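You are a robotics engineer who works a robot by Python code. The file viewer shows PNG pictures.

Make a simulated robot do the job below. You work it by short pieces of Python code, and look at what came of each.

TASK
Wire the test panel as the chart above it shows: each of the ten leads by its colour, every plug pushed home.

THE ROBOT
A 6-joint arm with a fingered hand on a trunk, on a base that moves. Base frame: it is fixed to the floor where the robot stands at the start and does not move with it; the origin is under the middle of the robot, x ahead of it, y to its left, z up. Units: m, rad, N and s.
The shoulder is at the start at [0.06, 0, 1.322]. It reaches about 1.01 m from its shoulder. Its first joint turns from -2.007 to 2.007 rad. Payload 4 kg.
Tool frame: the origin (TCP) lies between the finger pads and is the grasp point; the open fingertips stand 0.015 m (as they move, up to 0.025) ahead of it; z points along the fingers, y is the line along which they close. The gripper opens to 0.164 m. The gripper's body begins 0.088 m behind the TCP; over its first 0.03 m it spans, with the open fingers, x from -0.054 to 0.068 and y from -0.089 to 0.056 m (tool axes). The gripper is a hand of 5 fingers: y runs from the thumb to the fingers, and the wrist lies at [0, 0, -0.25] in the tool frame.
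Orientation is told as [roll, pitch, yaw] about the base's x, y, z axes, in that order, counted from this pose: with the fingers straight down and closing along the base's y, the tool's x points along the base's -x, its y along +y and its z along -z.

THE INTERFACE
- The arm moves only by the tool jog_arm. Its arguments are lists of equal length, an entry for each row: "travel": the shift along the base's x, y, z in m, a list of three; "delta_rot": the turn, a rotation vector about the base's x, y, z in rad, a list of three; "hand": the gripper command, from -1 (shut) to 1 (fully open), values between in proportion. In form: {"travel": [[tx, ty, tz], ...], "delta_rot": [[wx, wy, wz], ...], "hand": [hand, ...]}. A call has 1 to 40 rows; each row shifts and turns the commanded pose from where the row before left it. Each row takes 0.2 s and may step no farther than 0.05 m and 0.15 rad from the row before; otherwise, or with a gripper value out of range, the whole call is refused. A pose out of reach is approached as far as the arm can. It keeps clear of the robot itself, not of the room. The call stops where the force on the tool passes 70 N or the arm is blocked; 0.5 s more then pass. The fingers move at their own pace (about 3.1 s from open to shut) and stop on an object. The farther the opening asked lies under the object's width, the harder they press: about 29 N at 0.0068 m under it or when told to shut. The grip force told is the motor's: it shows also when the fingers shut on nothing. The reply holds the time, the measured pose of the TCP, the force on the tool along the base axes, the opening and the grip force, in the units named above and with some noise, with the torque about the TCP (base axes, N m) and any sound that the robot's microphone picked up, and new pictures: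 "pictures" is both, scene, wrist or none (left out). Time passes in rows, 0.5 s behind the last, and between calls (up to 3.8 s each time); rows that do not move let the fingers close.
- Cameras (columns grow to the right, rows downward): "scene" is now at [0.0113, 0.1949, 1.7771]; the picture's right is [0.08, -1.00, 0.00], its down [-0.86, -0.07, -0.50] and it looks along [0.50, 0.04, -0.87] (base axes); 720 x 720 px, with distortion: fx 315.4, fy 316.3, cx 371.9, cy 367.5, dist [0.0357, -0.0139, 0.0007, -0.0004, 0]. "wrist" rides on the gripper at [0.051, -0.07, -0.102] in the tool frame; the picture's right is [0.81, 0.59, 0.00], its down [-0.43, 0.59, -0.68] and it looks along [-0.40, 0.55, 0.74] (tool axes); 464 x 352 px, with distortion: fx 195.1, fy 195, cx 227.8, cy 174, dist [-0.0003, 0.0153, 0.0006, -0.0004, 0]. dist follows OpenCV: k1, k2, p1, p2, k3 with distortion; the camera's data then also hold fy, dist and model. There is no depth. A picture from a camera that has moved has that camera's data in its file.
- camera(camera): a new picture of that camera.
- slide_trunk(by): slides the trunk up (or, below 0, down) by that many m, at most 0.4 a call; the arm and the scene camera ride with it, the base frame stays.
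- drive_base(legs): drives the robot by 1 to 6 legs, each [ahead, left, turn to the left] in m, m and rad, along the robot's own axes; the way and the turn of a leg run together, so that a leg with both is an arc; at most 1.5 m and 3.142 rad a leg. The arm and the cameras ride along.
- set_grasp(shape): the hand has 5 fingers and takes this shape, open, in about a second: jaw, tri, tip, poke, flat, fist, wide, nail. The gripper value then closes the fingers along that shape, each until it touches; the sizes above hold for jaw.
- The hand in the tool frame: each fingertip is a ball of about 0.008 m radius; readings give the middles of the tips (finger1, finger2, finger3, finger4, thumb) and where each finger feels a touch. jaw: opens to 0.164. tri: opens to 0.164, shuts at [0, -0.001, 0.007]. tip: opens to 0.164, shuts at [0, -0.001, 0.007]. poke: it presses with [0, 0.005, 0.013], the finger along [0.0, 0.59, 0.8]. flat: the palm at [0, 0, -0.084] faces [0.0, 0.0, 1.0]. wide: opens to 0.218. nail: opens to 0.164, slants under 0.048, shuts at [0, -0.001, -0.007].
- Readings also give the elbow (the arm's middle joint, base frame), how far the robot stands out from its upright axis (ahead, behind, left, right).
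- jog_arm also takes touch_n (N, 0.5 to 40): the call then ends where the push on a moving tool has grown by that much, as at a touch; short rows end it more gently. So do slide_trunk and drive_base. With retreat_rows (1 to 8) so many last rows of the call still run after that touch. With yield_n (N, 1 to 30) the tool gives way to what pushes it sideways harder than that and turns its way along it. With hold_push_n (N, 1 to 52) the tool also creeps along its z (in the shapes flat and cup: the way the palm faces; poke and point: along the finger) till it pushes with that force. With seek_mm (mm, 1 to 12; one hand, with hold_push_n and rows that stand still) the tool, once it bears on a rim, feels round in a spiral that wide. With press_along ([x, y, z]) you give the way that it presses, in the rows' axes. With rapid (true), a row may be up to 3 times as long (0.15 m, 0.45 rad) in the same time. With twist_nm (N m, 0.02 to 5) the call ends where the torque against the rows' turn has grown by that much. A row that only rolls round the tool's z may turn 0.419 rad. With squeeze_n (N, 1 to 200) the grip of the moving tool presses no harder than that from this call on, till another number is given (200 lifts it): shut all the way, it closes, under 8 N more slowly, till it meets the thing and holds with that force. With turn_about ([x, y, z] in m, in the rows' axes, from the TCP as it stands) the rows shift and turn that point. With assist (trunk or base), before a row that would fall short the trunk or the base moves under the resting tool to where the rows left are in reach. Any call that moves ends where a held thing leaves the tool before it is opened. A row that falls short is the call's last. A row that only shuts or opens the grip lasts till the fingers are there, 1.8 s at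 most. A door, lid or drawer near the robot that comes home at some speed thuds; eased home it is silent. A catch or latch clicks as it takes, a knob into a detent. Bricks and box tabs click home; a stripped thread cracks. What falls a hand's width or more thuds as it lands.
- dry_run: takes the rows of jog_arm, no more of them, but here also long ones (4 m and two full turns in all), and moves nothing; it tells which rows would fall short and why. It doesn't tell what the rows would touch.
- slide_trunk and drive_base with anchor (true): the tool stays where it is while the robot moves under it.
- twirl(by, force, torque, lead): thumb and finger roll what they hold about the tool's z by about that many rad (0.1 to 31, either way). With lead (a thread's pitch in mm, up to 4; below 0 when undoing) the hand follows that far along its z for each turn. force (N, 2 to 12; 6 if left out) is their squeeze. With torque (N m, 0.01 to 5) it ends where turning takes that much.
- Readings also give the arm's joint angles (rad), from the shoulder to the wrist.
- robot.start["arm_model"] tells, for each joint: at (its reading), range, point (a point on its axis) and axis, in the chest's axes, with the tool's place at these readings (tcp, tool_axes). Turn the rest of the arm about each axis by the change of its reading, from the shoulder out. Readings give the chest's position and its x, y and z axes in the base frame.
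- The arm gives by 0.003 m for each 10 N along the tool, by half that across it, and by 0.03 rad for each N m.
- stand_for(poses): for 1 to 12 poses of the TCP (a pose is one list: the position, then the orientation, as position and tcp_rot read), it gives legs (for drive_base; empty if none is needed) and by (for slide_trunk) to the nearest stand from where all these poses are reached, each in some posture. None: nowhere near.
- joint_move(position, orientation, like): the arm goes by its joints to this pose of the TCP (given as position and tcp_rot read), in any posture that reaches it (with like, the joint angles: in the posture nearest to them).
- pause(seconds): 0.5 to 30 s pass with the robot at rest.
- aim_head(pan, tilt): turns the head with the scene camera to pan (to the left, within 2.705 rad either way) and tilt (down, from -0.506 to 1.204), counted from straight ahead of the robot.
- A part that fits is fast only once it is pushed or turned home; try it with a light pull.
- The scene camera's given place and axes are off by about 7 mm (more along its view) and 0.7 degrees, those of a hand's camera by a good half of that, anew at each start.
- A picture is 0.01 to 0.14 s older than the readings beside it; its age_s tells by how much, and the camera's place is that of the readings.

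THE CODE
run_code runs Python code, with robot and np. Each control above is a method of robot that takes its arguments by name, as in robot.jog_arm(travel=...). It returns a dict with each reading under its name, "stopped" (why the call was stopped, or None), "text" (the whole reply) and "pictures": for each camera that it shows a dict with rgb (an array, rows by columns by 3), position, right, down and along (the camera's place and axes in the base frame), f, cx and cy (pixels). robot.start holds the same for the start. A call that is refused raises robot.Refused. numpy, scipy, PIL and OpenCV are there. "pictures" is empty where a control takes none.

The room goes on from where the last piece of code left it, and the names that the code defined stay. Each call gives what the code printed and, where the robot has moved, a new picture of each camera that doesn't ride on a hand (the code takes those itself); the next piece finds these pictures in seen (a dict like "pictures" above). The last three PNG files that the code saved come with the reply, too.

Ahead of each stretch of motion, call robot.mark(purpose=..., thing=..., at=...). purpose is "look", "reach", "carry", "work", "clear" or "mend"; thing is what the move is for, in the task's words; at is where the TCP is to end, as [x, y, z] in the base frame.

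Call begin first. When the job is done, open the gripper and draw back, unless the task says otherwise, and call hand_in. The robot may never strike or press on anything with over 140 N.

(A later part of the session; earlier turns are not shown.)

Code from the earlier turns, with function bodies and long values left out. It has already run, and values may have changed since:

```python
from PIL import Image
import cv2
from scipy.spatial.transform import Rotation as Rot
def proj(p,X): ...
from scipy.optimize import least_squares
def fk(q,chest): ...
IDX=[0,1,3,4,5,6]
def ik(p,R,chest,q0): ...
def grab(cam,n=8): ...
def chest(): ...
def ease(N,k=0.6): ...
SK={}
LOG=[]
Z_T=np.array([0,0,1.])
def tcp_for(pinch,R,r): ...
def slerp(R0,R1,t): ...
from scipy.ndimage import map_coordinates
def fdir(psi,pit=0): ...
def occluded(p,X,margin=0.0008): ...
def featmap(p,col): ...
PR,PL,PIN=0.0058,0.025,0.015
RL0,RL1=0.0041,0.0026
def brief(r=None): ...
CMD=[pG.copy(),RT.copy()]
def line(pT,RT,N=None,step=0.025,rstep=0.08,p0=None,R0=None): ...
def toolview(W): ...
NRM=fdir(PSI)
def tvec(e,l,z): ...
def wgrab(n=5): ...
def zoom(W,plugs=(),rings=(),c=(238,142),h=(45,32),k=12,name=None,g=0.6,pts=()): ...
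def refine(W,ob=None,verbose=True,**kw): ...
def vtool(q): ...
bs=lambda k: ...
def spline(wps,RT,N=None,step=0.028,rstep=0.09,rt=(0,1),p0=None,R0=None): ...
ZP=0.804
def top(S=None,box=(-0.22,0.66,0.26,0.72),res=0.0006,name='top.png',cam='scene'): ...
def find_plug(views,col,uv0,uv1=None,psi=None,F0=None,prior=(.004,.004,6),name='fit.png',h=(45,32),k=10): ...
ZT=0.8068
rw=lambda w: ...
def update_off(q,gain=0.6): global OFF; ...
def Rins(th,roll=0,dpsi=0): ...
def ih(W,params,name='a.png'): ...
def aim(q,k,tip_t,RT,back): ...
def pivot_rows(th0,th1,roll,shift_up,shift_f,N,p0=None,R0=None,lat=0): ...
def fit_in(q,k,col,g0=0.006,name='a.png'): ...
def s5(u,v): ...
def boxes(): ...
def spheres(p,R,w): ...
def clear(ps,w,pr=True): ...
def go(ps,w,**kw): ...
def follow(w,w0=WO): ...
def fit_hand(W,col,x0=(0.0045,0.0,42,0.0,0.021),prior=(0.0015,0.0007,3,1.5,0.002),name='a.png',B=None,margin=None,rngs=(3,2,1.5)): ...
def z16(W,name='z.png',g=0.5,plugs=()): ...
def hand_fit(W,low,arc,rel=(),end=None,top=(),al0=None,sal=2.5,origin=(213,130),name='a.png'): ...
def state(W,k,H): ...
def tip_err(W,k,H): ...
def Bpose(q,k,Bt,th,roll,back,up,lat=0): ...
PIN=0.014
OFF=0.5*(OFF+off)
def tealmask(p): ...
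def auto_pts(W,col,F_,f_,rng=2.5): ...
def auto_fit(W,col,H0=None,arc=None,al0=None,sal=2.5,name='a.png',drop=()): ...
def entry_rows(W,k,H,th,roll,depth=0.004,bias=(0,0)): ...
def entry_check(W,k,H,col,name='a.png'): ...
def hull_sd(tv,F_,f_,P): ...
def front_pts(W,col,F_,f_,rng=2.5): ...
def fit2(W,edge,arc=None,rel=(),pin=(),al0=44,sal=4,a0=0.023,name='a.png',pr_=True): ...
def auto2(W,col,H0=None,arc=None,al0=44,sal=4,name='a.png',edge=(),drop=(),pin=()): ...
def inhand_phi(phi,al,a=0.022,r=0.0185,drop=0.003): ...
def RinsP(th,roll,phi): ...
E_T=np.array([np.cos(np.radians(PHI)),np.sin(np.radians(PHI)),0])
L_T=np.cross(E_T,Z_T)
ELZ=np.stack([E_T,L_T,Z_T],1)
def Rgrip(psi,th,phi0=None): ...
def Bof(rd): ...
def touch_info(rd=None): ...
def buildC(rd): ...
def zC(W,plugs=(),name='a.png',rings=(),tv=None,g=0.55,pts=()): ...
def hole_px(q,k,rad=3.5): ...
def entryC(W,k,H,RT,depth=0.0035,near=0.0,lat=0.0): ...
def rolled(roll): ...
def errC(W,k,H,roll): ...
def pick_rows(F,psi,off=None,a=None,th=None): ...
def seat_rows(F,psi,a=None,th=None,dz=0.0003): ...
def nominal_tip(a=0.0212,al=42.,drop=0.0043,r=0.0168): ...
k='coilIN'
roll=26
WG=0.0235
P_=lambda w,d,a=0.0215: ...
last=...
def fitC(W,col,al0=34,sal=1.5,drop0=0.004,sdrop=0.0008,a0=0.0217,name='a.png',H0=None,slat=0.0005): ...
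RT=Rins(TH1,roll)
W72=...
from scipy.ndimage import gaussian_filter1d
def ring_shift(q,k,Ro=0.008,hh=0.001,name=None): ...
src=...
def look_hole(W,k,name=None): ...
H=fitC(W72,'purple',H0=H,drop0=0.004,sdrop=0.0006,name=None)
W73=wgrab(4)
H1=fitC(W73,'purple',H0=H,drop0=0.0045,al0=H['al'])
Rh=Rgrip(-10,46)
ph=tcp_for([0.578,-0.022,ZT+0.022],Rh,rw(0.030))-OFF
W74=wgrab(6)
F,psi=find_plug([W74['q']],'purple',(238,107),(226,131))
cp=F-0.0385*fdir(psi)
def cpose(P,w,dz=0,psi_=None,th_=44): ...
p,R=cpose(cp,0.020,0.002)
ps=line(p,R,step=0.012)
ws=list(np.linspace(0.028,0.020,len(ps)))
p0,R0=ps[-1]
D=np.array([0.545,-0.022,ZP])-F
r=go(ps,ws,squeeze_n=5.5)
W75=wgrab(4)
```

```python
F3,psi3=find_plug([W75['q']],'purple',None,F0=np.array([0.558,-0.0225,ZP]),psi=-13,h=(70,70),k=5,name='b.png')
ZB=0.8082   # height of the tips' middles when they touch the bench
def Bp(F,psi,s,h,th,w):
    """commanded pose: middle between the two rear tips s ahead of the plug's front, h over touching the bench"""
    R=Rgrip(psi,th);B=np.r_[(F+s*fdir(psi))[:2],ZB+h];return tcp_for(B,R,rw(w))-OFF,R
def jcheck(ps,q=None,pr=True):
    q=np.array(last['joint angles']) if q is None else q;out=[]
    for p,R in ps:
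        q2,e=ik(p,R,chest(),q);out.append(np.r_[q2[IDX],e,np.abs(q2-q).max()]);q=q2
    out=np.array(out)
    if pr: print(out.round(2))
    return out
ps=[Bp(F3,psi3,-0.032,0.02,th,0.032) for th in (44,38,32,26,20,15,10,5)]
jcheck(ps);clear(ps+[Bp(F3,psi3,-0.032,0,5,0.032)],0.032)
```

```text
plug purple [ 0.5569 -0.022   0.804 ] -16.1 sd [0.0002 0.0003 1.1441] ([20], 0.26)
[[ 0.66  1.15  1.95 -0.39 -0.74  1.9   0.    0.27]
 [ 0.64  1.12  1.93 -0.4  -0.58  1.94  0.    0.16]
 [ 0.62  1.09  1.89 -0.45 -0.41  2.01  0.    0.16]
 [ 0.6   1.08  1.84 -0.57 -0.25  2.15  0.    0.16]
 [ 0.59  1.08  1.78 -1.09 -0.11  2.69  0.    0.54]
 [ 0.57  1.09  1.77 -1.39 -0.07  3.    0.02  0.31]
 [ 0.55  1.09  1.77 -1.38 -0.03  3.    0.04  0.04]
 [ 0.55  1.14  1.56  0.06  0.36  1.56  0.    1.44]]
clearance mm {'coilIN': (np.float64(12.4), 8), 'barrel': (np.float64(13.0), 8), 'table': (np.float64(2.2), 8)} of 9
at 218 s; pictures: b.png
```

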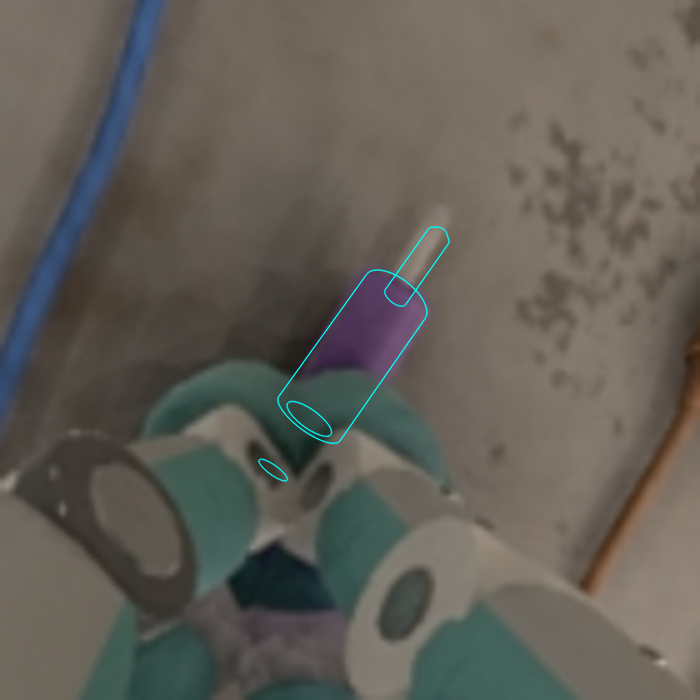

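```python
q0=np.array([0.5,0.9,0,1.6,0.,0.8,1.6])
def tryall(chz,chy=0.275,chx=0.002):
    ch=np.array([chx,chy,chz]);print('chest',ch)
    for nm,Fp,ps_ in(('purple',(0.557,-0.022),-15),('white',(0.537,0.21),-15),('orange',(0.56,0.29),5),('black',(0.444,0.346),95),('pink',(0.51,0.405),-55),('yellow',(0.55,0.55),0)):
        s=''
        q=q0.copy();q[0]=-np.arctan2(Fp[1]-chy,Fp[0]-0.06)
        for th in(5,22,40):
            p,R=Bp(np.r_[Fp,ZP],ps_,-0.025,0,th,0.02);q,e=ik(p,R,ch,q);s+=' | j4 %5.2f j5 %5.2f j6 %5.2f%s'%(q[4],q[5],q[6],' X' if e>0.002 else '  ')
        print('  %-7s'%nm,s,q[[1,3]].round(2))
    for kk in('coilE','stPU','batP','lampE','keyIN','fuseIN'):
        s='';q=q0.copy();q[0]=-np.arctan2(SK[kk][1]-chy,0.4)
        for th in(40,55,65,78):
            q,e=ik(SK[kk]-0.03*NRM,Rins(th),ch,q);s+=' | j4 %5.2f j5 %5.2f j6 %5.2f%s'%(q[4],q[5],q[6],' X' if e>0.002 else '  ')
        print('  %-7s'%kk,s,q[[1,3]].round(2))
for z in(1.1,0.95,0.8): tryall(z)
```

```text
chest [0.002 0.275 1.1  ]
  purple   | j4  0.04 j5  0.62 j6  1.57   | j4  0.56 j5  0.23 j6  1.02   | j4  2.41 j5  0.38 j6 -0.87   [0.57 2.19]
  white    | j4 -0.03 j5  0.46 j6  2.06   | j4 -0.96 j5  0.07 j6  3.00 X | j4  0.28 j5 -0.51 j6  1.80   [0.45 2.5 ]
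  orange   | j4  0.01 j5  0.49 j6  1.82   | j4  0.44 j5  0.05 j6  1.38   | j4 -0.11 j5 -0.47 j6  1.92   [0.47 2.45]
  black    | j4  0.19 j5  0.47 j6  0.16   | j4  0.68 j5  0.62 j6 -0.46   | j4  0.89 j5  0.89 j6 -0.79   [0.58 2.18]
  pink     | j4  0.07 j5  0.51 j6  3.00 X | j4 -0.04 j5  0.38 j6  3.00 X | j4 -0.15 j5  0.30 j6  3.00 X [0.41 2.21]
  yellow   | j4 -0.08 j5  0.61 j6  2.50   | j4 -0.58 j5  0.34 j6  3.00 X | j4 -0.68 j5  0.22 j6  3.00 X [0.52 2.04]
  coilE    | j4  1.46 j5  0.42 j6 -0.12   | j4  2.02 j5  0.66 j6 -0.72   | j4  2.17 j5  0.88 j6 -0.90   | j4  2.27 j5  1.16 j6 -1.03   [0.92 1.93]
  stPU     | j4 -0.44 j5 -0.29 j6  2.16   | j4 -0.27 j5 -0.72 j6  1.96   | j4 -0.24 j5 -1.01 j6  1.92   | j4 -0.24 j5 -1.37 j6  1.88   [0.86 2.29]
  batP     | j4  1.27 j5 -0.39 j6  1.12   | j4  0.86 j5 -0.72 j6  1.58   | j4  0.77 j5 -0.96 j6  1.71   | j4  0.73 j5 -1.28 j6  1.80   [0.9  2.13]
  lampE    | j4  0.97 j5  0.46 j6  0.48   | j4  1.77 j5  0.54 j6 -0.34   | j4  2.08 j5  0.72 j6 -0.66   | j4  2.28 j5  1.02 j6 -0.89   [0.49 2.18]
  keyIN    | j4 -0.85 j5  0.17 j6  2.88   | j4 -1.04 j5  0.02 j6  3.00 X | j4  0.36 j5 -0.64 j6  1.69   | j4  0.28 j5 -1.04 j6  1.79   [0.33 2.48]
  fuseIN   | j4 -0.75 j5  0.45 j6  3.00 X | j4 -0.84 j5  0.32 j6  3.00 X | j4 -0.90 j5  0.24 j6  3.00 X | j4 -0.96 j5  0.14 j6  3.00 X [0.16 2.03]
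chest [0.002 0.275 0.95 ]
  purple   | j4  0.03 j5  0.91 j6  1.58   | j4  0.24 j5  0.53 j6  1.36   | j4  1.30 j5  0.26 j6  0.29   [0.2  2.21]
  white    | j4 -0.02 j5  0.80 j6  2.04   | j4 -0.16 j5  0.44 j6  2.18   | j4 -0.98 j5  0.11 j6  3.00 X [-0.06  2.49]
  orange   | j4  0.00 j5  0.82 j6  1.83   | j4  0.05 j5  0.44 j6  1.77   | j4  1.92 j5  0.05 j6 -0.10   [-0.    2.47]
  black    | j4  0.11 j5  0.86 j6  0.26   | j4  0.47 j5  0.95 j6 -0.16   | j4  0.73 j5  1.13 j6 -0.48   [0.22 2.19]
  pink     | j4  0.04 j5  0.86 j6  3.00 X | j4 -0.11 j5  0.76 j6  3.00 X | j4 -0.27 j5  0.70 j6  3.00 X [0.08 2.15]
  yellow   | j4 -0.06 j5  0.90 j6  2.47   | j4 -0.40 j5  0.60 j6  2.81   | j4 -0.67 j5  0.42 j6  3.00 X [0.2  2.11]
  coilE    | j4  0.92 j5  0.54 j6  0.48   | j4  1.62 j5  0.59 j6 -0.23   | j4  1.93 j5  0.74 j6 -0.56   | j4  2.16 j5  1.01 j6 -0.80   [0.54 2.06]
  stPU     | j4  0.88 j5  0.16 j6  0.86   | j4  2.63 j5  0.36 j6 -0.90   | j4  2.80 j5  0.65 j6 -1.08   | j4  2.86 j5  1.05 j6 -1.17   [0.36 2.45]
  batP     | j4 -0.74 j5  0.41 j6  3.00 X | j4 -0.83 j5  0.29 j6  3.00 X | j4 -0.88 j5  0.21 j6  3.00 X | j4 -0.95 j5  0.11 j6  3.00 X [0.12 2.12]
  lampE    | j4  0.59 j5  0.71 j6  0.92   | j4  1.18 j5  0.58 j6  0.35   | j4  1.62 j5  0.62 j6 -0.09   | j4  2.05 j5  0.81 j6 -0.51   [0.15 2.15]
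  keyIN    | j4 -0.26 j5  0.52 j6  2.26   | j4 -1.00 j5  0.22 j6  3.00   | j4 -1.05 j5  0.10 j6  3.00 X | j4  0.44 j5 -0.60 j6  1.56   [-0.11  2.45]
  fuseIN   | j4 -0.55 j5  0.71 j6  2.77   | j4 -0.85 j5  0.53 j6  3.00 X | j4 -0.91 j5  0.43 j6  3.00 X | j4 -0.99 j5  0.31 j6  3.00 X [-0.03  1.99]
chest [0.002 0.275 0.8  ]
  purple   | j4  0.02 j5  1.24 j6  1.59   | j4  0.16 j5  0.88 j6  1.47   | j4  0.51 j5  0.52 j6  1.12   [-0.03  2.06]
  white    | j4 -0.02 j5  1.17 j6  2.03   | j4 -0.09 j5  0.84 j6  2.10   | j4 -0.31 j5  0.47 j6  2.33 X [-0.31  2.32]
  orange   | j4  0.00 j5  1.18 j6  1.83   | j4  0.03 j5  0.83 j6  1.80   | j4  0.12 j5  0.44 j6  1.72   [-0.28  2.29]
  black    | j4  0.09 j5  1.25 j6  0.30   | j4  0.39 j5  1.30 j6  0.02   | j4  0.66 j5  1.41 j6 -0.23 X [-0.02  2.05]
  pink     | j4  0.01 j5  1.23 j6  3.00 X | j4 -0.17 j5  1.15 j6  3.00 X | j4 -0.37 j5  1.10 j6  3.00 X [-0.06  1.92]
  yellow   | j4 -0.05 j5  1.24 j6  2.45   | j4 -0.28 j5  0.94 j6  2.65   | j4 -0.67 j5  0.70 j6  3.00 X [-0.01  2.01]
  coilE    | j4  0.61 j5  0.78 j6  0.87   | j4  1.14 j5  0.65 j6  0.36   | j4  1.54 j5  0.69 j6 -0.03   | j4  1.94 j5  0.85 j6 -0.43   [0.23 2.02]
  stPU     | j4  0.25 j5  0.50 j6  1.51   | j4  1.06 j5  0.20 j6  0.71   | j4  2.28 j5  0.27 j6 -0.52   | j4  2.73 j5  0.61 j6 -0.96   [-0.07  2.43]
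  batP     | j4 -0.62 j5  0.67 j6  2.87   | j4 -0.84 j5  0.51 j6  3.00 X | j4 -0.90 j5  0.41 j6  3.00 X | j4 -0.98 j5  0.29 j6  3.00 X [-0.1   2.09]
  lampE    | j4  0.44 j5  1.03 j6  1.16   | j4  0.79 j5  0.78 j6  0.84   | j4  1.14 j5  0.69 j6  0.51   | j4  1.65 j5  0.70 j6  0.02   [-0.04  1.95]
  keyIN    | j4 -0.17 j5  0.88 j6  2.14   | j4 -0.36 j5  0.54 j6  2.33   | j4 -0.73 j5  0.32 j6  2.69   | j4 -1.08 j5  0.14 j6  3.00 X [-0.31  2.13]
  fuseIN   | j4 -0.41 j5  1.04 j6  2.55   | j4 -0.74 j5  0.77 j6  2.85   | j4 -0.94 j5  0.65 j6  3.00 X | j4 -1.03 j5  0.52 j6  3.00 X [-0.11  1.83]
at 218 s; pictures: none, as the robot has not moved
```

```python
def jrows(q1,pT,RT,N,p0=None,R0=None,q0=None,bump=None):
    """rows along the straight line in joint space from the commanded pose"""
    if p0 is None: p0,R0=CMD
    if q0 is None: q0=ik(p0,R0,chest(),np.array(last['joint angles']))[0]
    a,A,_=fk(q0,chest());b,B,_=fk(q1,chest());out=[]
    for t in ease(N):
        p,R,_=fk(q0+(q1-q0)*t,chest())
        R=Rot.from_rotvec((1-t)*Rot.from_matrix(R0@A.T).as_rotvec()+t*Rot.from_matrix(RT@B.T).as_rotvec()).as_matrix()@R
        out.append((p+(1-t)*(p0-a)+t*(pT-b),R))
    return out
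pH,RH=Bp(F3,psi3,-0.032,0.022,5,0.032)
qH,e=ik(pH,RH,chest(),np.array([0.55,1.1,0,1.6,0.06,0.36,1.56]));print(qH,e)
p0,R0=CMD[0].copy(),CMD[1].copy()
ps=[(p0+[0,0,0.004],R0),(p0+[0,0,0.012],R0),(p0+[0.001,0,0.02],R0)]
jr=jrows(qH,pH,RH,10,*ps[-1]);L=line(pH,RH,N=10,p0=ps[-1][0],R0=R0)
ps+=[(l[0],j[1]) for l,j in zip(L,jr)]
ws=[0.012,0.024]+[0.032]*(len(ps)-2);clear(ps,ws);jcheck(ps)
```

```text
[0.5487 1.1319 0.     1.568  0.06   0.3572 1.5627] 6.309963246580485e-12
clearance mm {'table': (np.float64(0.5), 0)} of 13
[[ 0.77  1.22  1.92 -0.66 -0.76  1.89  0.    0.01]
 [ 0.77  1.2   1.93 -0.66 -0.76  1.89  0.    0.02]
 [ 0.76  1.17  1.95 -0.67 -0.75  1.9   0.    0.02]
 [ 0.73  1.15  1.96 -0.6  -0.7   1.87  0.    0.07]
 [ 0.69  1.13  1.96 -0.5  -0.61  1.83  0.    0.1 ]
 [ 0.64  1.1   1.94 -0.38 -0.5   1.77  0.    0.12]
 [ 0.59  1.09  1.91 -0.25 -0.37  1.7   0.    0.13]
 [ 0.56  1.08  1.87 -0.09 -0.22  1.61  0.    0.16]
 [ 0.54  1.08  1.8   0.23 -0.08  1.33  0.    0.32]
 [ 0.53  1.09  1.74 -0.4   0.07  1.99  0.    0.65]
 [ 0.54  1.1   1.67 -0.09  0.19  1.7   0.    0.31]
 [ 0.54  1.12  1.61  0.01  0.29  1.61  0.    0.1 ]
 [ 0.55  1.13  1.57  0.06  0.36  1.56  0.    0.07]]
at 218 s; pictures: none, as the robot has not moved
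```

```python
ps=ps[:3]+jr;cl=clear(ps,ws);print(np.round([p for p,R in ps],3).tolist())
robot.mark(purpose='reach',thing='purple plug',at=list(map(float,pH)))
r=go(ps,ws);brief();print(r['joint angles'])
if r['joint angles'][5]>0.2 and not r['stopped']:
    r=robot.slide_trunk(by=-0.36,anchor=True);last=r;LOG.append(r);brief();print(r['joint angles'],r['chest position'])
W76=wgrab(5);refine(W76)
Image.fromarray(W76['rgb']).resize((928,704),Image.BICUBIC).save('w.png')
F,psi=find_plug([W76['q']],'purple',None,F0=F3,psi=psi3)
```

```text
clearance mm {'table': (np.float64(-5.0), 6)} of 13
[[0.512, -0.014, 0.822], [0.512, -0.014, 0.83], [0.513, -0.014, 0.838], [0.514, -0.024, 0.832], [0.516, -0.037, 0.826], [0.518, -0.05, 0.82], [0.519, -0.06, 0.816], [0.522, -0.064, 0.815], [0.525, -0.062, 0.817], [0.53, -0.053, 0.821], [0.536, -0.041, 0.827], [0.542, -0.029, 0.833], [0.546, -0.019, 0.837]]
   cmd-meas mm [ 0.7 -2.7 -0.8] rot mrad [0. 4. 7.]
{'time_s': 221.3, 'position': [0.5453, -0.0159, 0.8382], 'contact_force': [-0.9, 1.0, 0.4], 'ft_torque': [-0.08, -0.02, -0.01], 'width': 0.0322, 'grasp_force': 0.0, 'stopped': None} {}
 r [24.2 24.1 23.7 25.2 24.3] z [6.6 7.3 6.7 6.  6.4]
[0.555, 1.127, 0.0, 1.578, 0.075, 0.349, 1.548]
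{'time_s': 227.1, 'position': [0.5452, -0.0171, 0.8375], 'contact_force': [0.0, 0.3, -0.5], 'ft_torque': [-0.02, 0.0, -0.01], 'width': 0.0318, 'grasp_force': 0.0, 'stopped': None} {}
 r [24.2 24.1 23.7 24.5 24.3] z [6.6 7.3 6.7 6.8 6.4]
[0.555, 0.421, 0.0, 1.707, 0.033, 0.927, 1.597] [0.0023, 0.2747, 0.9619]
refine [] [0. 0. 0. 0. 0. 0.] max res None
plug purple [ 0.5573 -0.0182  0.804 ] -10.3 sd [0.0004 0.0002 0.6907] ([12], 0.35)
at 227 s; pictures: scene, w.png, fit.png
```

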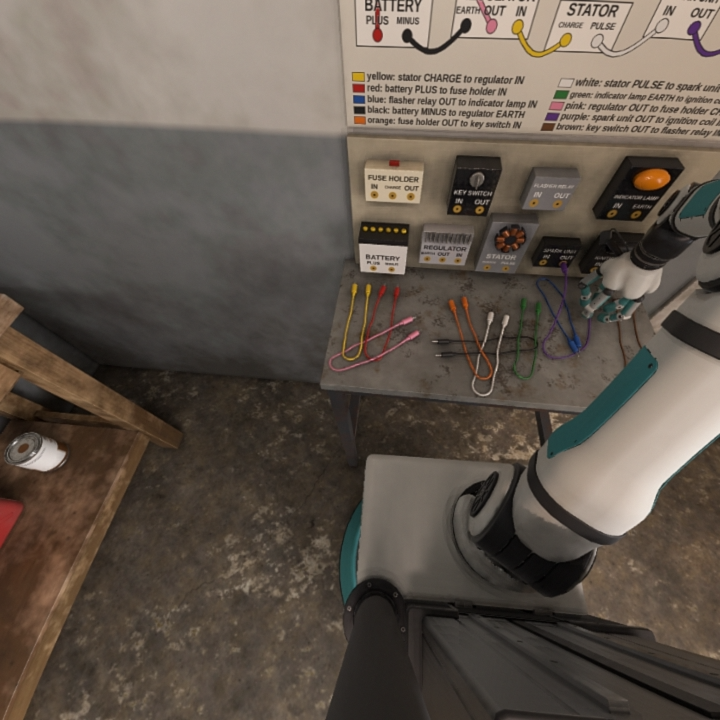

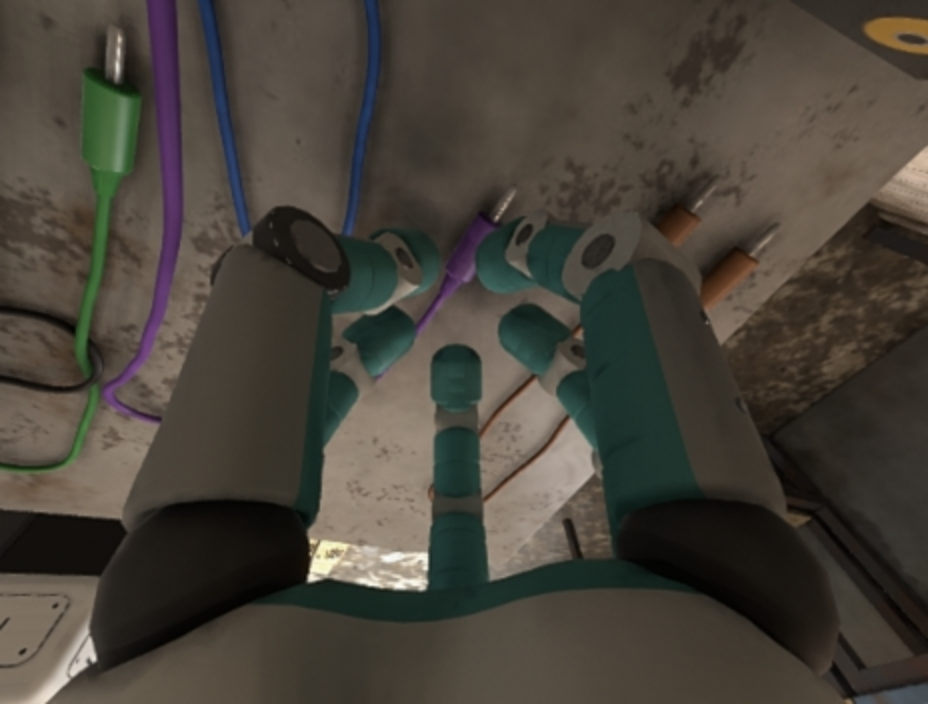

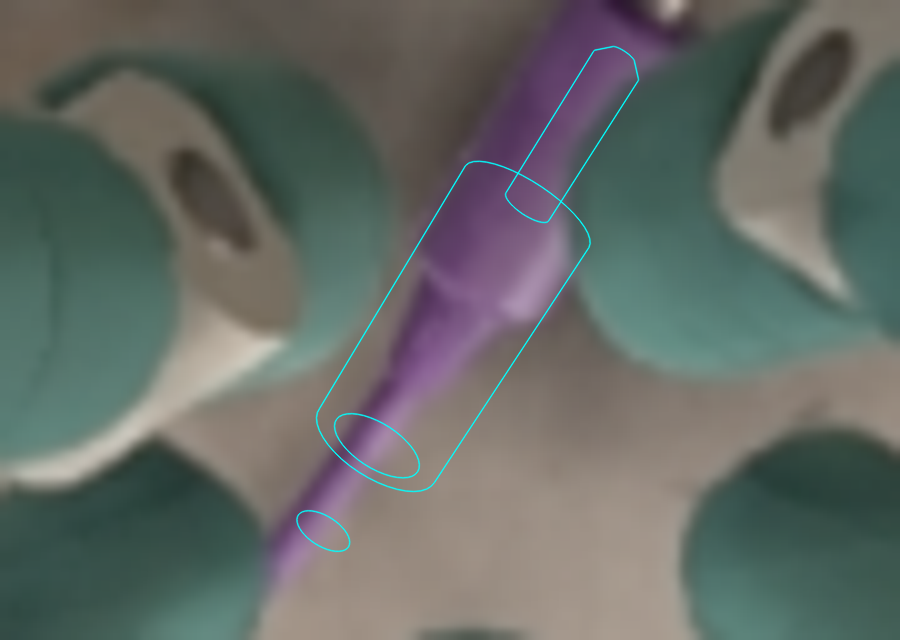

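```python
F,psi=find_plug([W76['q']],'purple',(246,111),(229,135))
update_off(W76['q'],0.3)
def scoop1(F,psi,s0=-0.0315):
    return [Bp(F,psi,s0,h,5,0.0316) for h in(0.012,0.007,0.004,0.002,0.0005,0.0005)]
clear(scoop1(F,psi),0.0316);clear([Bp(F,psi,-0.0205,0.0005,8.7,0.0205)],0.0205)
S=grab('scene',6);top(S,box=(-0.2,0.64,0.28,0.72),res=0.0006)
```

```text
plug purple [ 0.5734 -0.0209  0.804 ] -9.8 sd [0.0002 0.0002 0.5398] ([29], 0.26)
vis-cmd [-0.   2.5  0.7] OFF [-1.4  1.   1.2]
clearance mm {'spIN': (np.float64(12.0), 4), 'coilIN': (np.float64(7.6), 1), 'table': (np.float64(2.7), 4)} of 6
clearance mm {'coilIN': (np.float64(8.8), 0), 'table': (np.float64(2.7), 0)} of 1
at 227 s; pictures: fit.png, top.png
```

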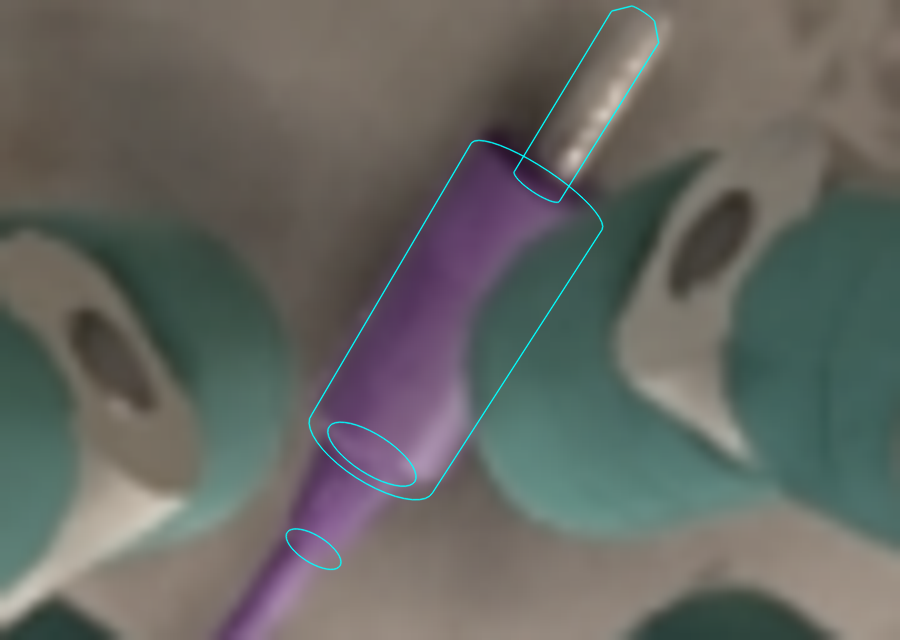

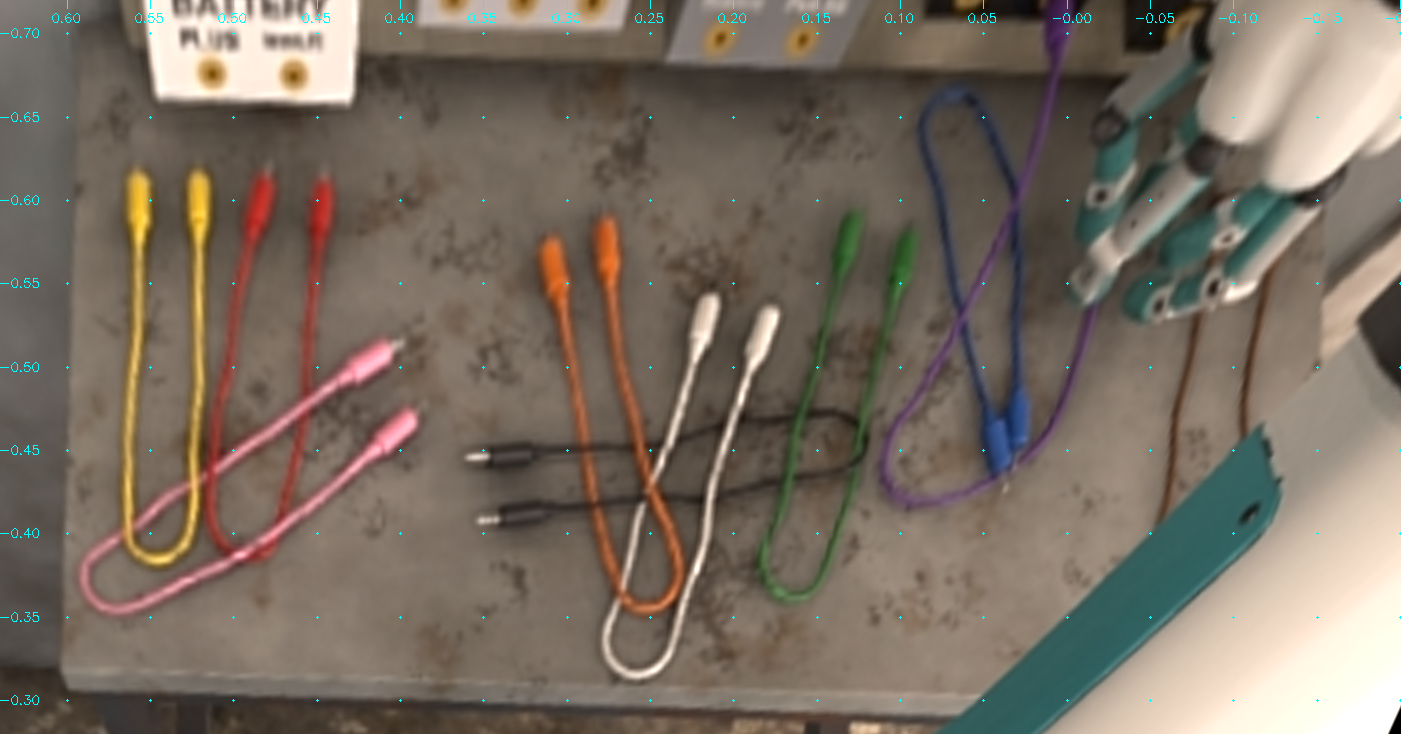

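```python
F=F-0.0004*fdir(psi+90);psi-=0.5
ps=scoop1(F,psi);ps=line(ps[0][0],ps[0][1],N=3)[:-1]+ps
cl=clear(ps,0.0316)
robot.mark(purpose='reach',thing='purple plug',at=list(map(float,ps[-1][0])))
r=go(ps+ps[-1:],0.032,squeeze_n=4.5);print(r['time_s'],r['width'],r.get('mean force'),r['position']);touch_info()
W77=wgrab(5);refine(W77)
zoom(W77['q'],[(F,fdir(psi))],c=(226,148),h=(42,42),k=10,g=0.5,name='a.png');
zoom(W77['q'],c=(226,148),h=(42,42),k=10,g=0.5,name='b.png');
```

```text
clearance mm {'spIN': (np.float64(12.1), 6), 'coilIN': (np.float64(6.7), 3), 'table': (np.float64(2.7), 6)} of 8
   cmd-meas mm [ 0.  -1.9 -1.6] rot mrad [-2.  0.  3.]
229.0 0.0318 [-0.12, -0.63, 1.74] [0.5618, -0.018, 0.8177]
T [-19.2 -13.8   6.7] [-20.   14.1   6.8] r [24.2 24.1 23.7 24.5 24.3] g 0.0 | o1 [-1.3 -1.1  8.8] | o4 [-1.2 -5.4  9.5]
refine [] [0. 0. 0. 0. 0. 0.] max res None
at 229 s; pictures: scene, a.png, b.png
```

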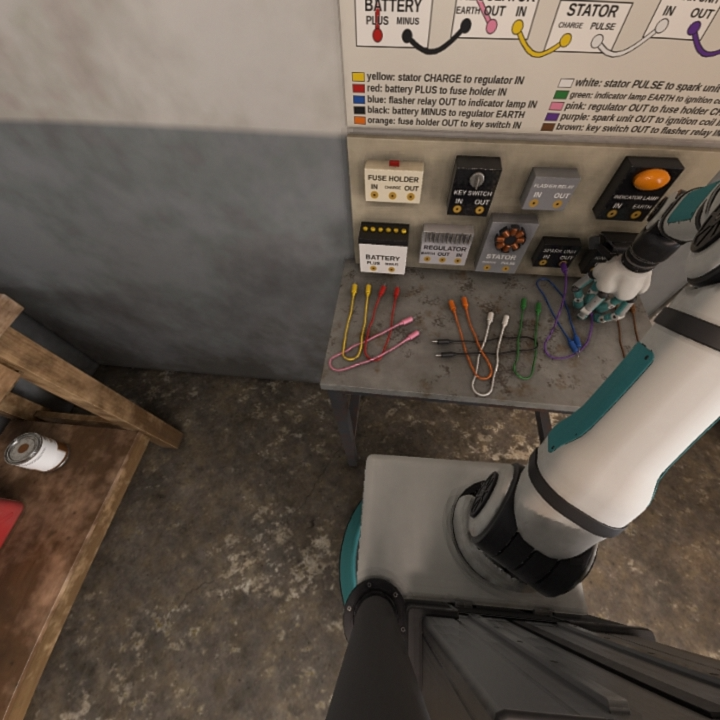

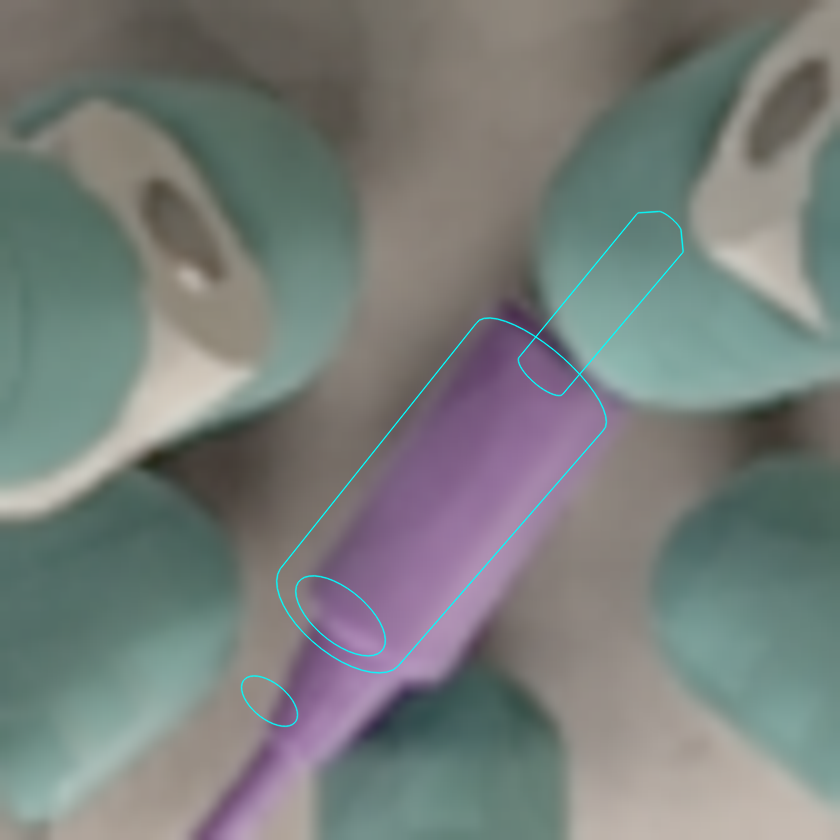

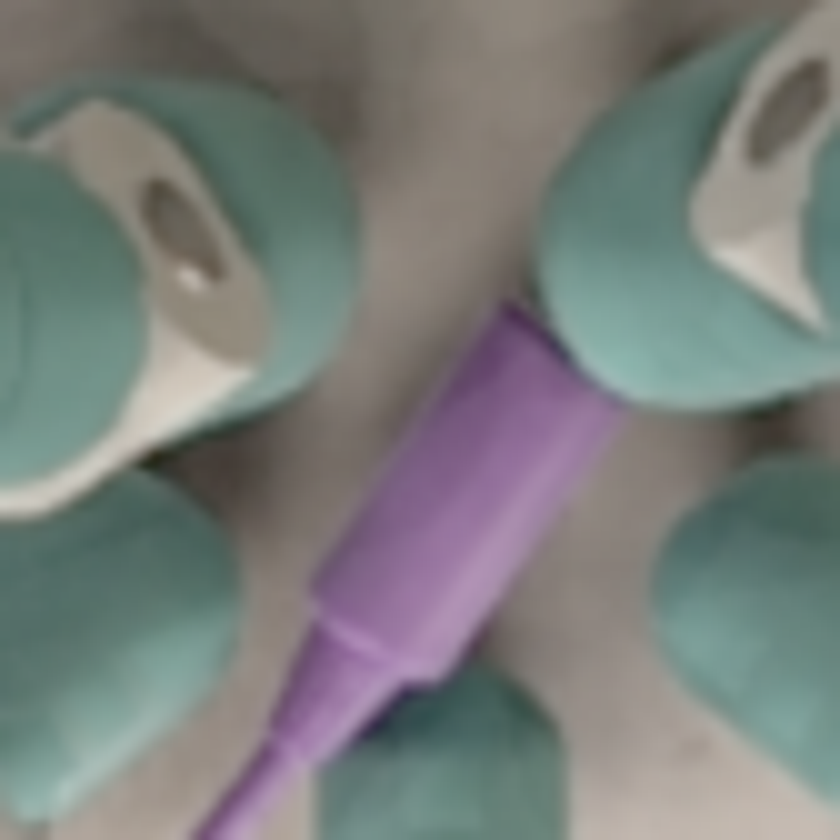

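```python
def scoop2(F,psi,s0=-0.0315):
    sf=s0+1.809*rw(0.032)*np.cos(np.radians(5));ps=[];ws=[]
    for w,th,df in((0.028,5.5,0),(0.024,6.5,0.0005),(0.0205,8.5,0.001),(0.0205,8.5,0.001)):
        ps.append(Bp(F,psi,sf+df-1.809*rw(w)*np.cos(np.radians(th)),0.0011,th,w));ws.append(w)
    return ps,ws
ps,ws=scoop2(F,psi);clear(ps,ws)
r=go(ps,ws);print(r['time_s'],r['width'],r['contact_force'],r['position']);touch_info()
W78=wgrab(5);refine(W78)
zoom(W78['q'],c=(226,148),h=(42,42),k=10,g=0.5,name='b.png');
```

```text
clearance mm {'spIN': (np.float64(12.0), 0), 'coilIN': (np.float64(5.7), 1), 'table': (np.float64(3.3), 0)} of 4
   cmd-meas mm [ 2.  -2.6 -0.2] rot mrad [-0. -1.  5.]
230.0 0.0285 [-0.1, -0.1, 0.1] [0.5663, -0.0185, 0.8173]
T [-15.3 -10.5   5.4] [-14.3  10.9   4.8] r [19.2 16.1 18.5 18.  17.7] g 4.7 | o1 [-5.3  1.3  3.2] | o3 [ 3.   5.3 -0.7] | o4 [ 2.7 -5.5  0. ]
refine [] [0. 0. 0. 0. 0. 0.] max res None
at 230 s; pictures: scene, b.png
```

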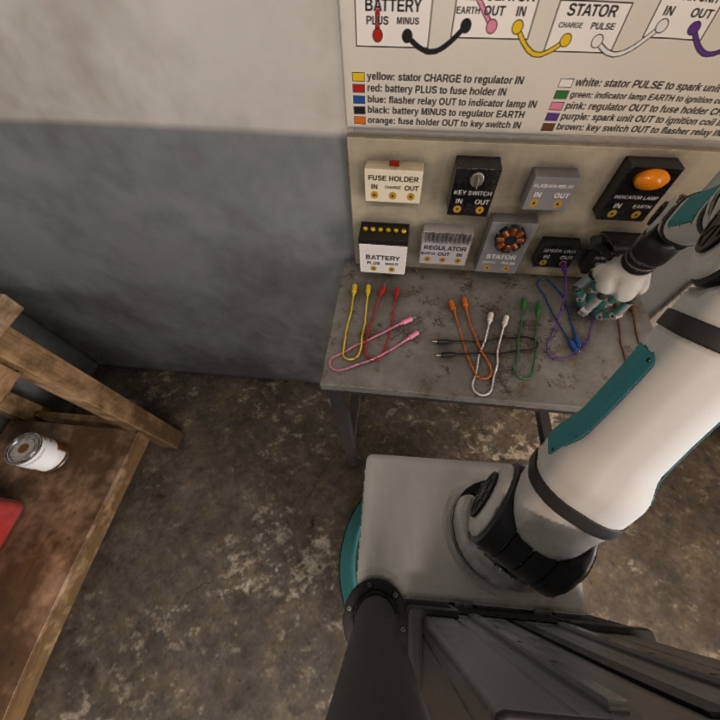

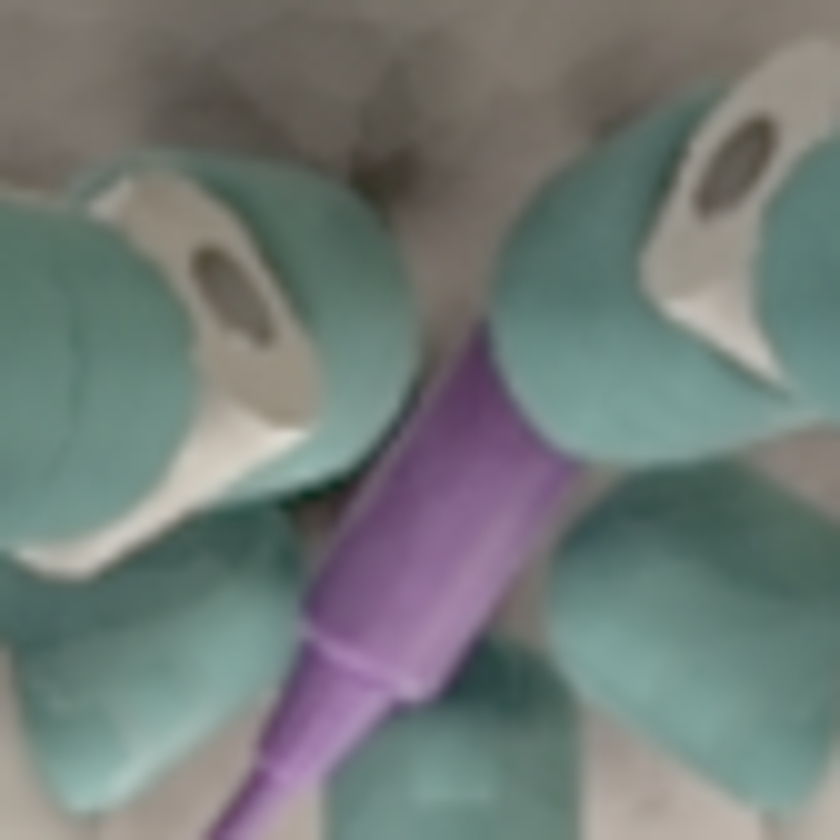

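```python
sB=-0.0315+1.809*rw(0.032)*np.cos(np.radians(5))+0.001-1.809*rw(0.0205)*np.cos(np.radians(8.5))
ps=[Bp(F,psi,sB,0.0011,8.5+(40-8.5)*t,0.0205) for t in ease(7)];clear(ps,0.016);jcheck(ps)
r=go(ps,0.006,squeeze_n=7);print(r['time_s'],r['width'],r['contact_force'],r['position']);touch_info()
W79=wgrab(5);refine(W79)
zoom(W79['q'],c=(226,148),h=(42,42),k=10,g=0.5,name='b.png');
```

```text
clearance mm {'coilIN': (np.float64(12.2), 0), 'table': (np.float64(2.0), 6)} of 7
[[0.55 0.44 1.75 0.1  0.77 1.44 0.   0.06]
 [0.57 0.4  1.82 0.16 0.67 1.38 0.   0.1 ]
 [0.59 0.36 1.9  0.27 0.56 1.27 0.   0.12]
 [0.61 0.32 1.98 0.45 0.44 1.08 0.   0.19]
 [0.63 0.3  2.05 0.73 0.36 0.8  0.   0.28]
 [0.64 0.28 2.11 1.06 0.31 0.46 0.   0.34]
 [0.66 0.28 2.14 1.3  0.31 0.22 0.   0.25]]
   cmd-meas mm [ 1.  -2.  -1.7] rot mrad [-2. -3.  8.]
234.2 0.0275 [0.5, 0.2, 0.3] [0.5607, -0.0179, 0.8245]
T [-12.  -10.9   4. ] [-12.6  10.7   3.8] r [17.  12.6 16.2 16.5 14.6] g 6.6 | o1 [-3.1 -0.2  8.5] | o2 [-3.2  6.6  4.8] | o3 [ 2.7  5.4 -1. ] | o4 [ 2.1 -5.2  0.3]
refine ['coilIN', 'coilE'] [ 1.2  0.6  0.  -0.1  0.2  0.3] max res 0.4
at 235 s; pictures: scene, b.png
```

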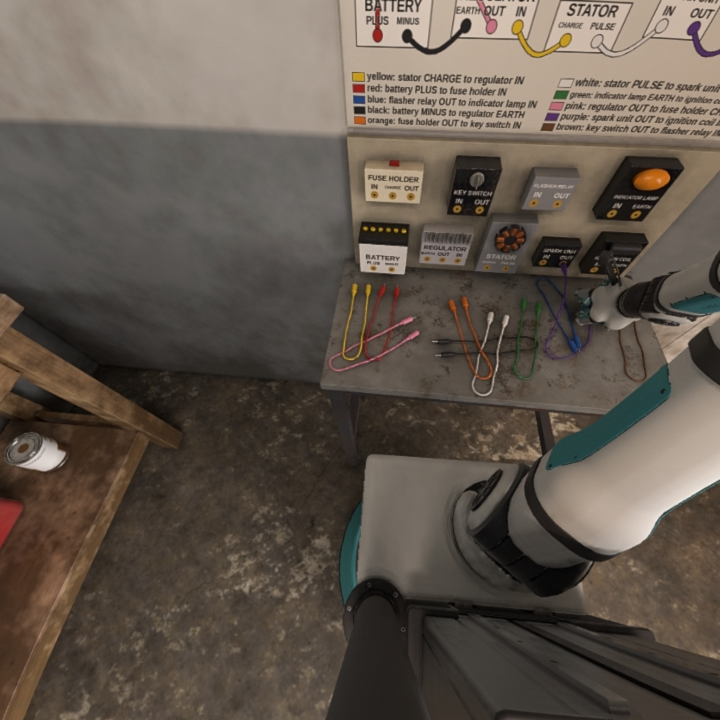

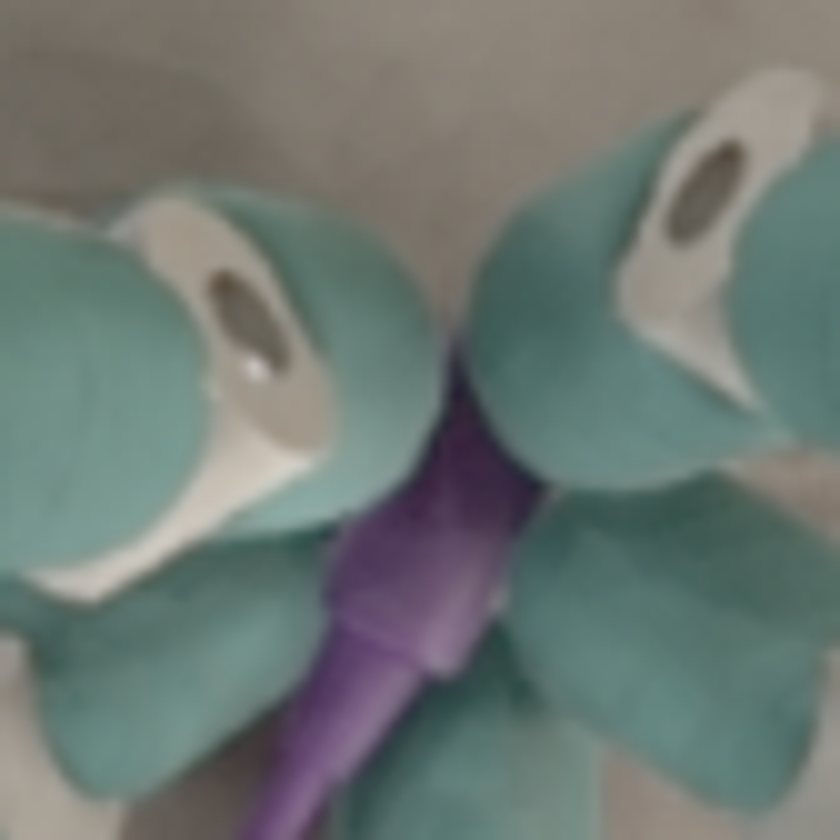

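```python
for sq in(14,):
    r=go([(CMD[0],CMD[1])]*2,0.0,squeeze_n=sq);print(r['time_s'],r['width'],r.get('mean force'),r['position']);touch_info();print(np.array(r['fingertips'])@ELZ*1e3)
W80=wgrab(5);refine(W80)
zoom(W80['q'],c=(226,148),h=(42,42),k=10,g=0.5,name='b.png');
```

```text
cmd-meas mm [ 0.9 -1.9 -1.8] rot mrad [-6. -3.  2.]
237.9 0.0257 [-0.16, -0.3, 0.08] [0.5608, -0.018, 0.8246]
T [-11.5  -9.8   2.7] [-11.7  10.5   3.9] r [17.  10.1 15.1 15.8 12.6] g 9.6 | o1 [-2.5  0.4  8. ] | o2 [-2.6  4.2  3.8] | o3 [ 3.   4.5 -0.5] | o4 [ 2.5 -4.2 -0.6] | o5 [-3.6 -4.   3. ]
[[ 17.0044   1.2043   3.7   ]
 [  3.8975  -9.3626   1.6   ]
 [-11.4997  -9.8274   2.7   ]
 [-11.7175  10.5366   3.9   ]
 [  4.5594  11.767    2.2   ]]
refine ['coilIN', 'coilE'] [ 1.2  0.6 -0.  -0.1  0.2  0.3] max res 0.4
at 238 s; pictures: scene, b.png
```

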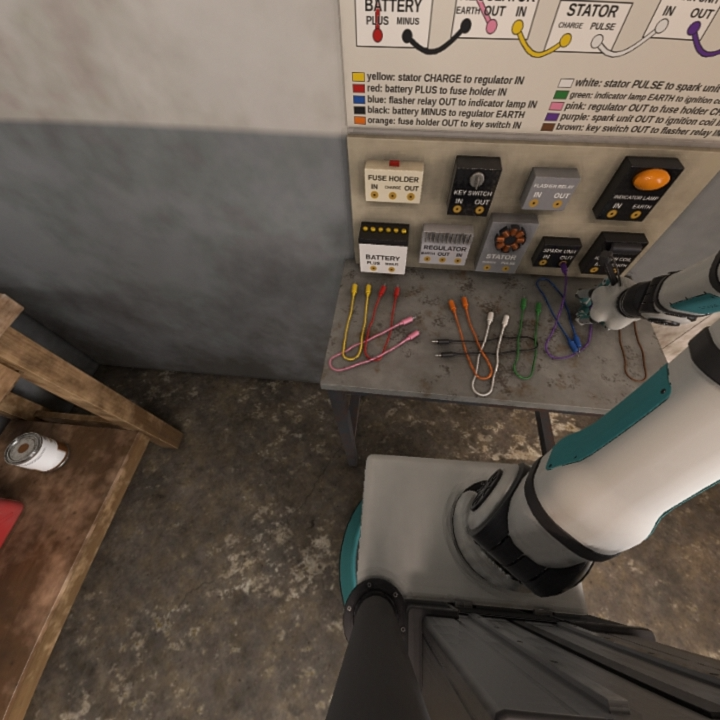

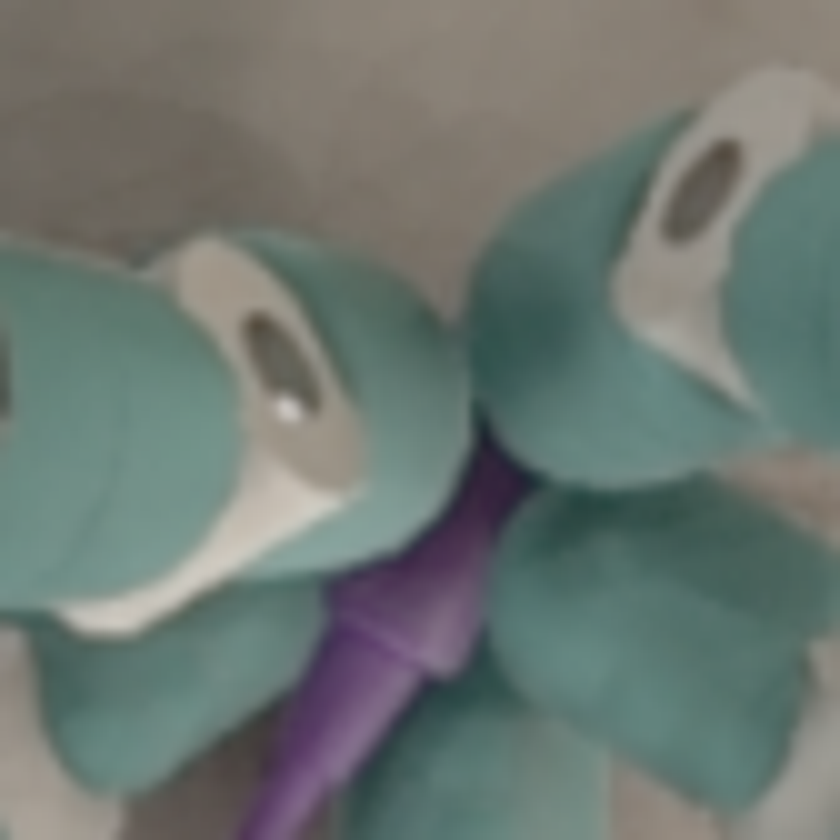

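```python
def gpose(x):
    al,yaw=np.radians(x[3:5]);f=(np.cos(al)*E_T+np.sin(al)*Z_T)*np.cos(yaw)+np.sin(yaw)*L_T
    return tvec(*x[:3])+PL*f,f
def neck_edges(tv,fm,F_,f_,rng,tm):
    o_=tv['position'];v=F_-0.028*f_-o_;vp=v-(v@f_)*f_;D=np.linalg.norm(vp);vp/=D;n=np.cross(f_,vp)
    ss=np.r_[np.arange(0.012,0.0236,0.0013),np.arange(0.0272,0.0345,0.0012)];out=[]
    t=np.arange(-rng-2,rng+2.01,0.1)
    for sg in(1,-1):
        rr=np.where(ss<PL,PR,RL0+(RL1-RL0)*(ss-PL)/0.011);X=F_-ss[:,None]*f_+rr[:,None]*(sg*n-rr[:,None]/D*vp)
        uv=proj(tv,X);d=proj(tv,F_-0.025*f_+0.001*sg*n)-proj(tv,F_-0.025*f_);ax=proj(tv,F_)-proj(tv,F_-PL*f_);ax/=np.linalg.norm(ax);pn=np.array([-ax[1],ax[0]]);pn*=np.sign(pn@d)
        Q=uv[:,None]+t[None,:,None]*pn;V=map_coordinates(fm,[Q[...,1],Q[...,0]],order=1)
        G=-gaussian_filter1d(V,7,axis=1,order=1,mode='nearest')*10;G[:,:20]=0;G[:,-20:]=0;i=G.argmax(1);g=G.max(1)
        ok=(i>20)&(i<len(t)-21)&~occluded(tv,X+0.0008*sg*n,0.0003)
        for j in np.where(ok)[0]: out.append((ss[j],rr[j],sg,uv[j]+t[i[j]]*pn,pn,g[j]))
    if out:
        gm=np.percentile([o[5] for o in out],70);out=[o for o in out if o[5]>0.35*gm]
    return out
def fitG(W,col,x0=None,sh=None,name='a.png',pr=(0.002,0.0012,0.002,8,3)):
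    tv=toolview(W);fm=featmap(tv,col);tm=tealmask(tv);T=np.array(W['rd']['fingertips']);o_=tv['position'];tc=W['rd'].get('touch') or [None]*5
    B=Bof(W['rd'])@ELZ
    x0=np.r_[[B[0]+0.005,B[1],B[2]-0.0005,34,0] if x0 is None else x0[:5],0.0124];x=x0.copy();pr=np.r_[pr,0.0005]
    for rng in(3.5,2.5,1.5):
        E=neck_edges(tv,fm,*gpose(x),rng,tm)
        def f(z):
            xx=x0+z*pr;F_,f_=gpose(xx);v=F_-0.028*f_-o_;vp=v-(v@f_)*f_;D=np.linalg.norm(vp);vp/=D;n=np.cross(f_,vp);res=list(z)
            for j in(0,1,4):
                if tc[j]: d=T[j]-F_;res.append((np.linalg.norm(d-(d@f_)*f_)-xx[5])/0.0005)
            if sh is not None: res+=list((proj(tv,F_-PL*f_-PR*vp)-sh)@np.array([[0.5,-0.87]]).T/0.4)
            if E:
                X=np.array([F_-s*f_+r_*(sg*n-r_/D*vp) for s,r_,sg,_,_,_ in E]);res+=list(((proj(tv,X)-np.array([e[3] for e in E]))*np.array([e[4] for e in E])).sum(1)/0.5)
            return np.array(res)
        o=least_squares(f,(x-x0)/pr,loss='soft_l1',f_scale=1.5);x=x0+o.x*pr
    F_,f_=gpose(x);tip=F_+PIN*f_;C=np.linalg.inv(o.jac.T@o.jac);tp=lambda z:(lambda F,f:F+PIN*f)(*gpose(x0+z*pr))
    J=np.array([(tp(o.x+1e-3*e)-tp(o.x))/1e-3 for e in np.eye(6)]).T;up=np.cross(L_T,f_)*-1;Ct=J@C@J.T
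    Bt=Bof(W['rd']);d=Bt-F_
    print('shoulder',(x[:3]*1e3).round(1),'alpha %.1f yaw %.1f D %.1f'%(x[3],x[4],x[5]*1e3),'tip',(tip@ELZ*1e3).round(1),'sd up %.1f lat %.1f'%(np.sqrt(up@Ct@up)*1e3,np.sqrt(L_T@Ct@L_T)*1e3),'a_pair %.1f below %.1f'%(-d@f_*1e3,np.linalg.norm(d-(d@f_)*f_)*1e3),len(E),o.fun[6:10].round(1))
    if name:
        im=zoom(tv,[(F_,f_)],c=(226,152),h=(36,40),k=11,g=0.5).copy()
        for u in [e[3] for e in E]+([sh] if sh is not None else []): cv2.circle(im,tuple(((np.array(u)-[190,112]+.5)*11-.5).astype(int).tolist()),2,(255,60,60),-1)
        Image.fromarray(im).save(name)
    return dict(tip=tip,f=f_,x=x,al=x[3],B=Bt)
G=fitG(W80,'purple',sh=np.array([184,106])+(np.array([388,643])+.5)/10-.5)
```

```text
shoulder [-6.7  0.9  0.8] alpha 37.5 yaw 0.2 D 12.1 tip [24.3  1.  24.5] sd up 1.3 lat 1.2 a_pair 27.4 below 5.0 10 [-0.1 -0.7  0.3  0.1]
at 238 s; pictures: a.png
```

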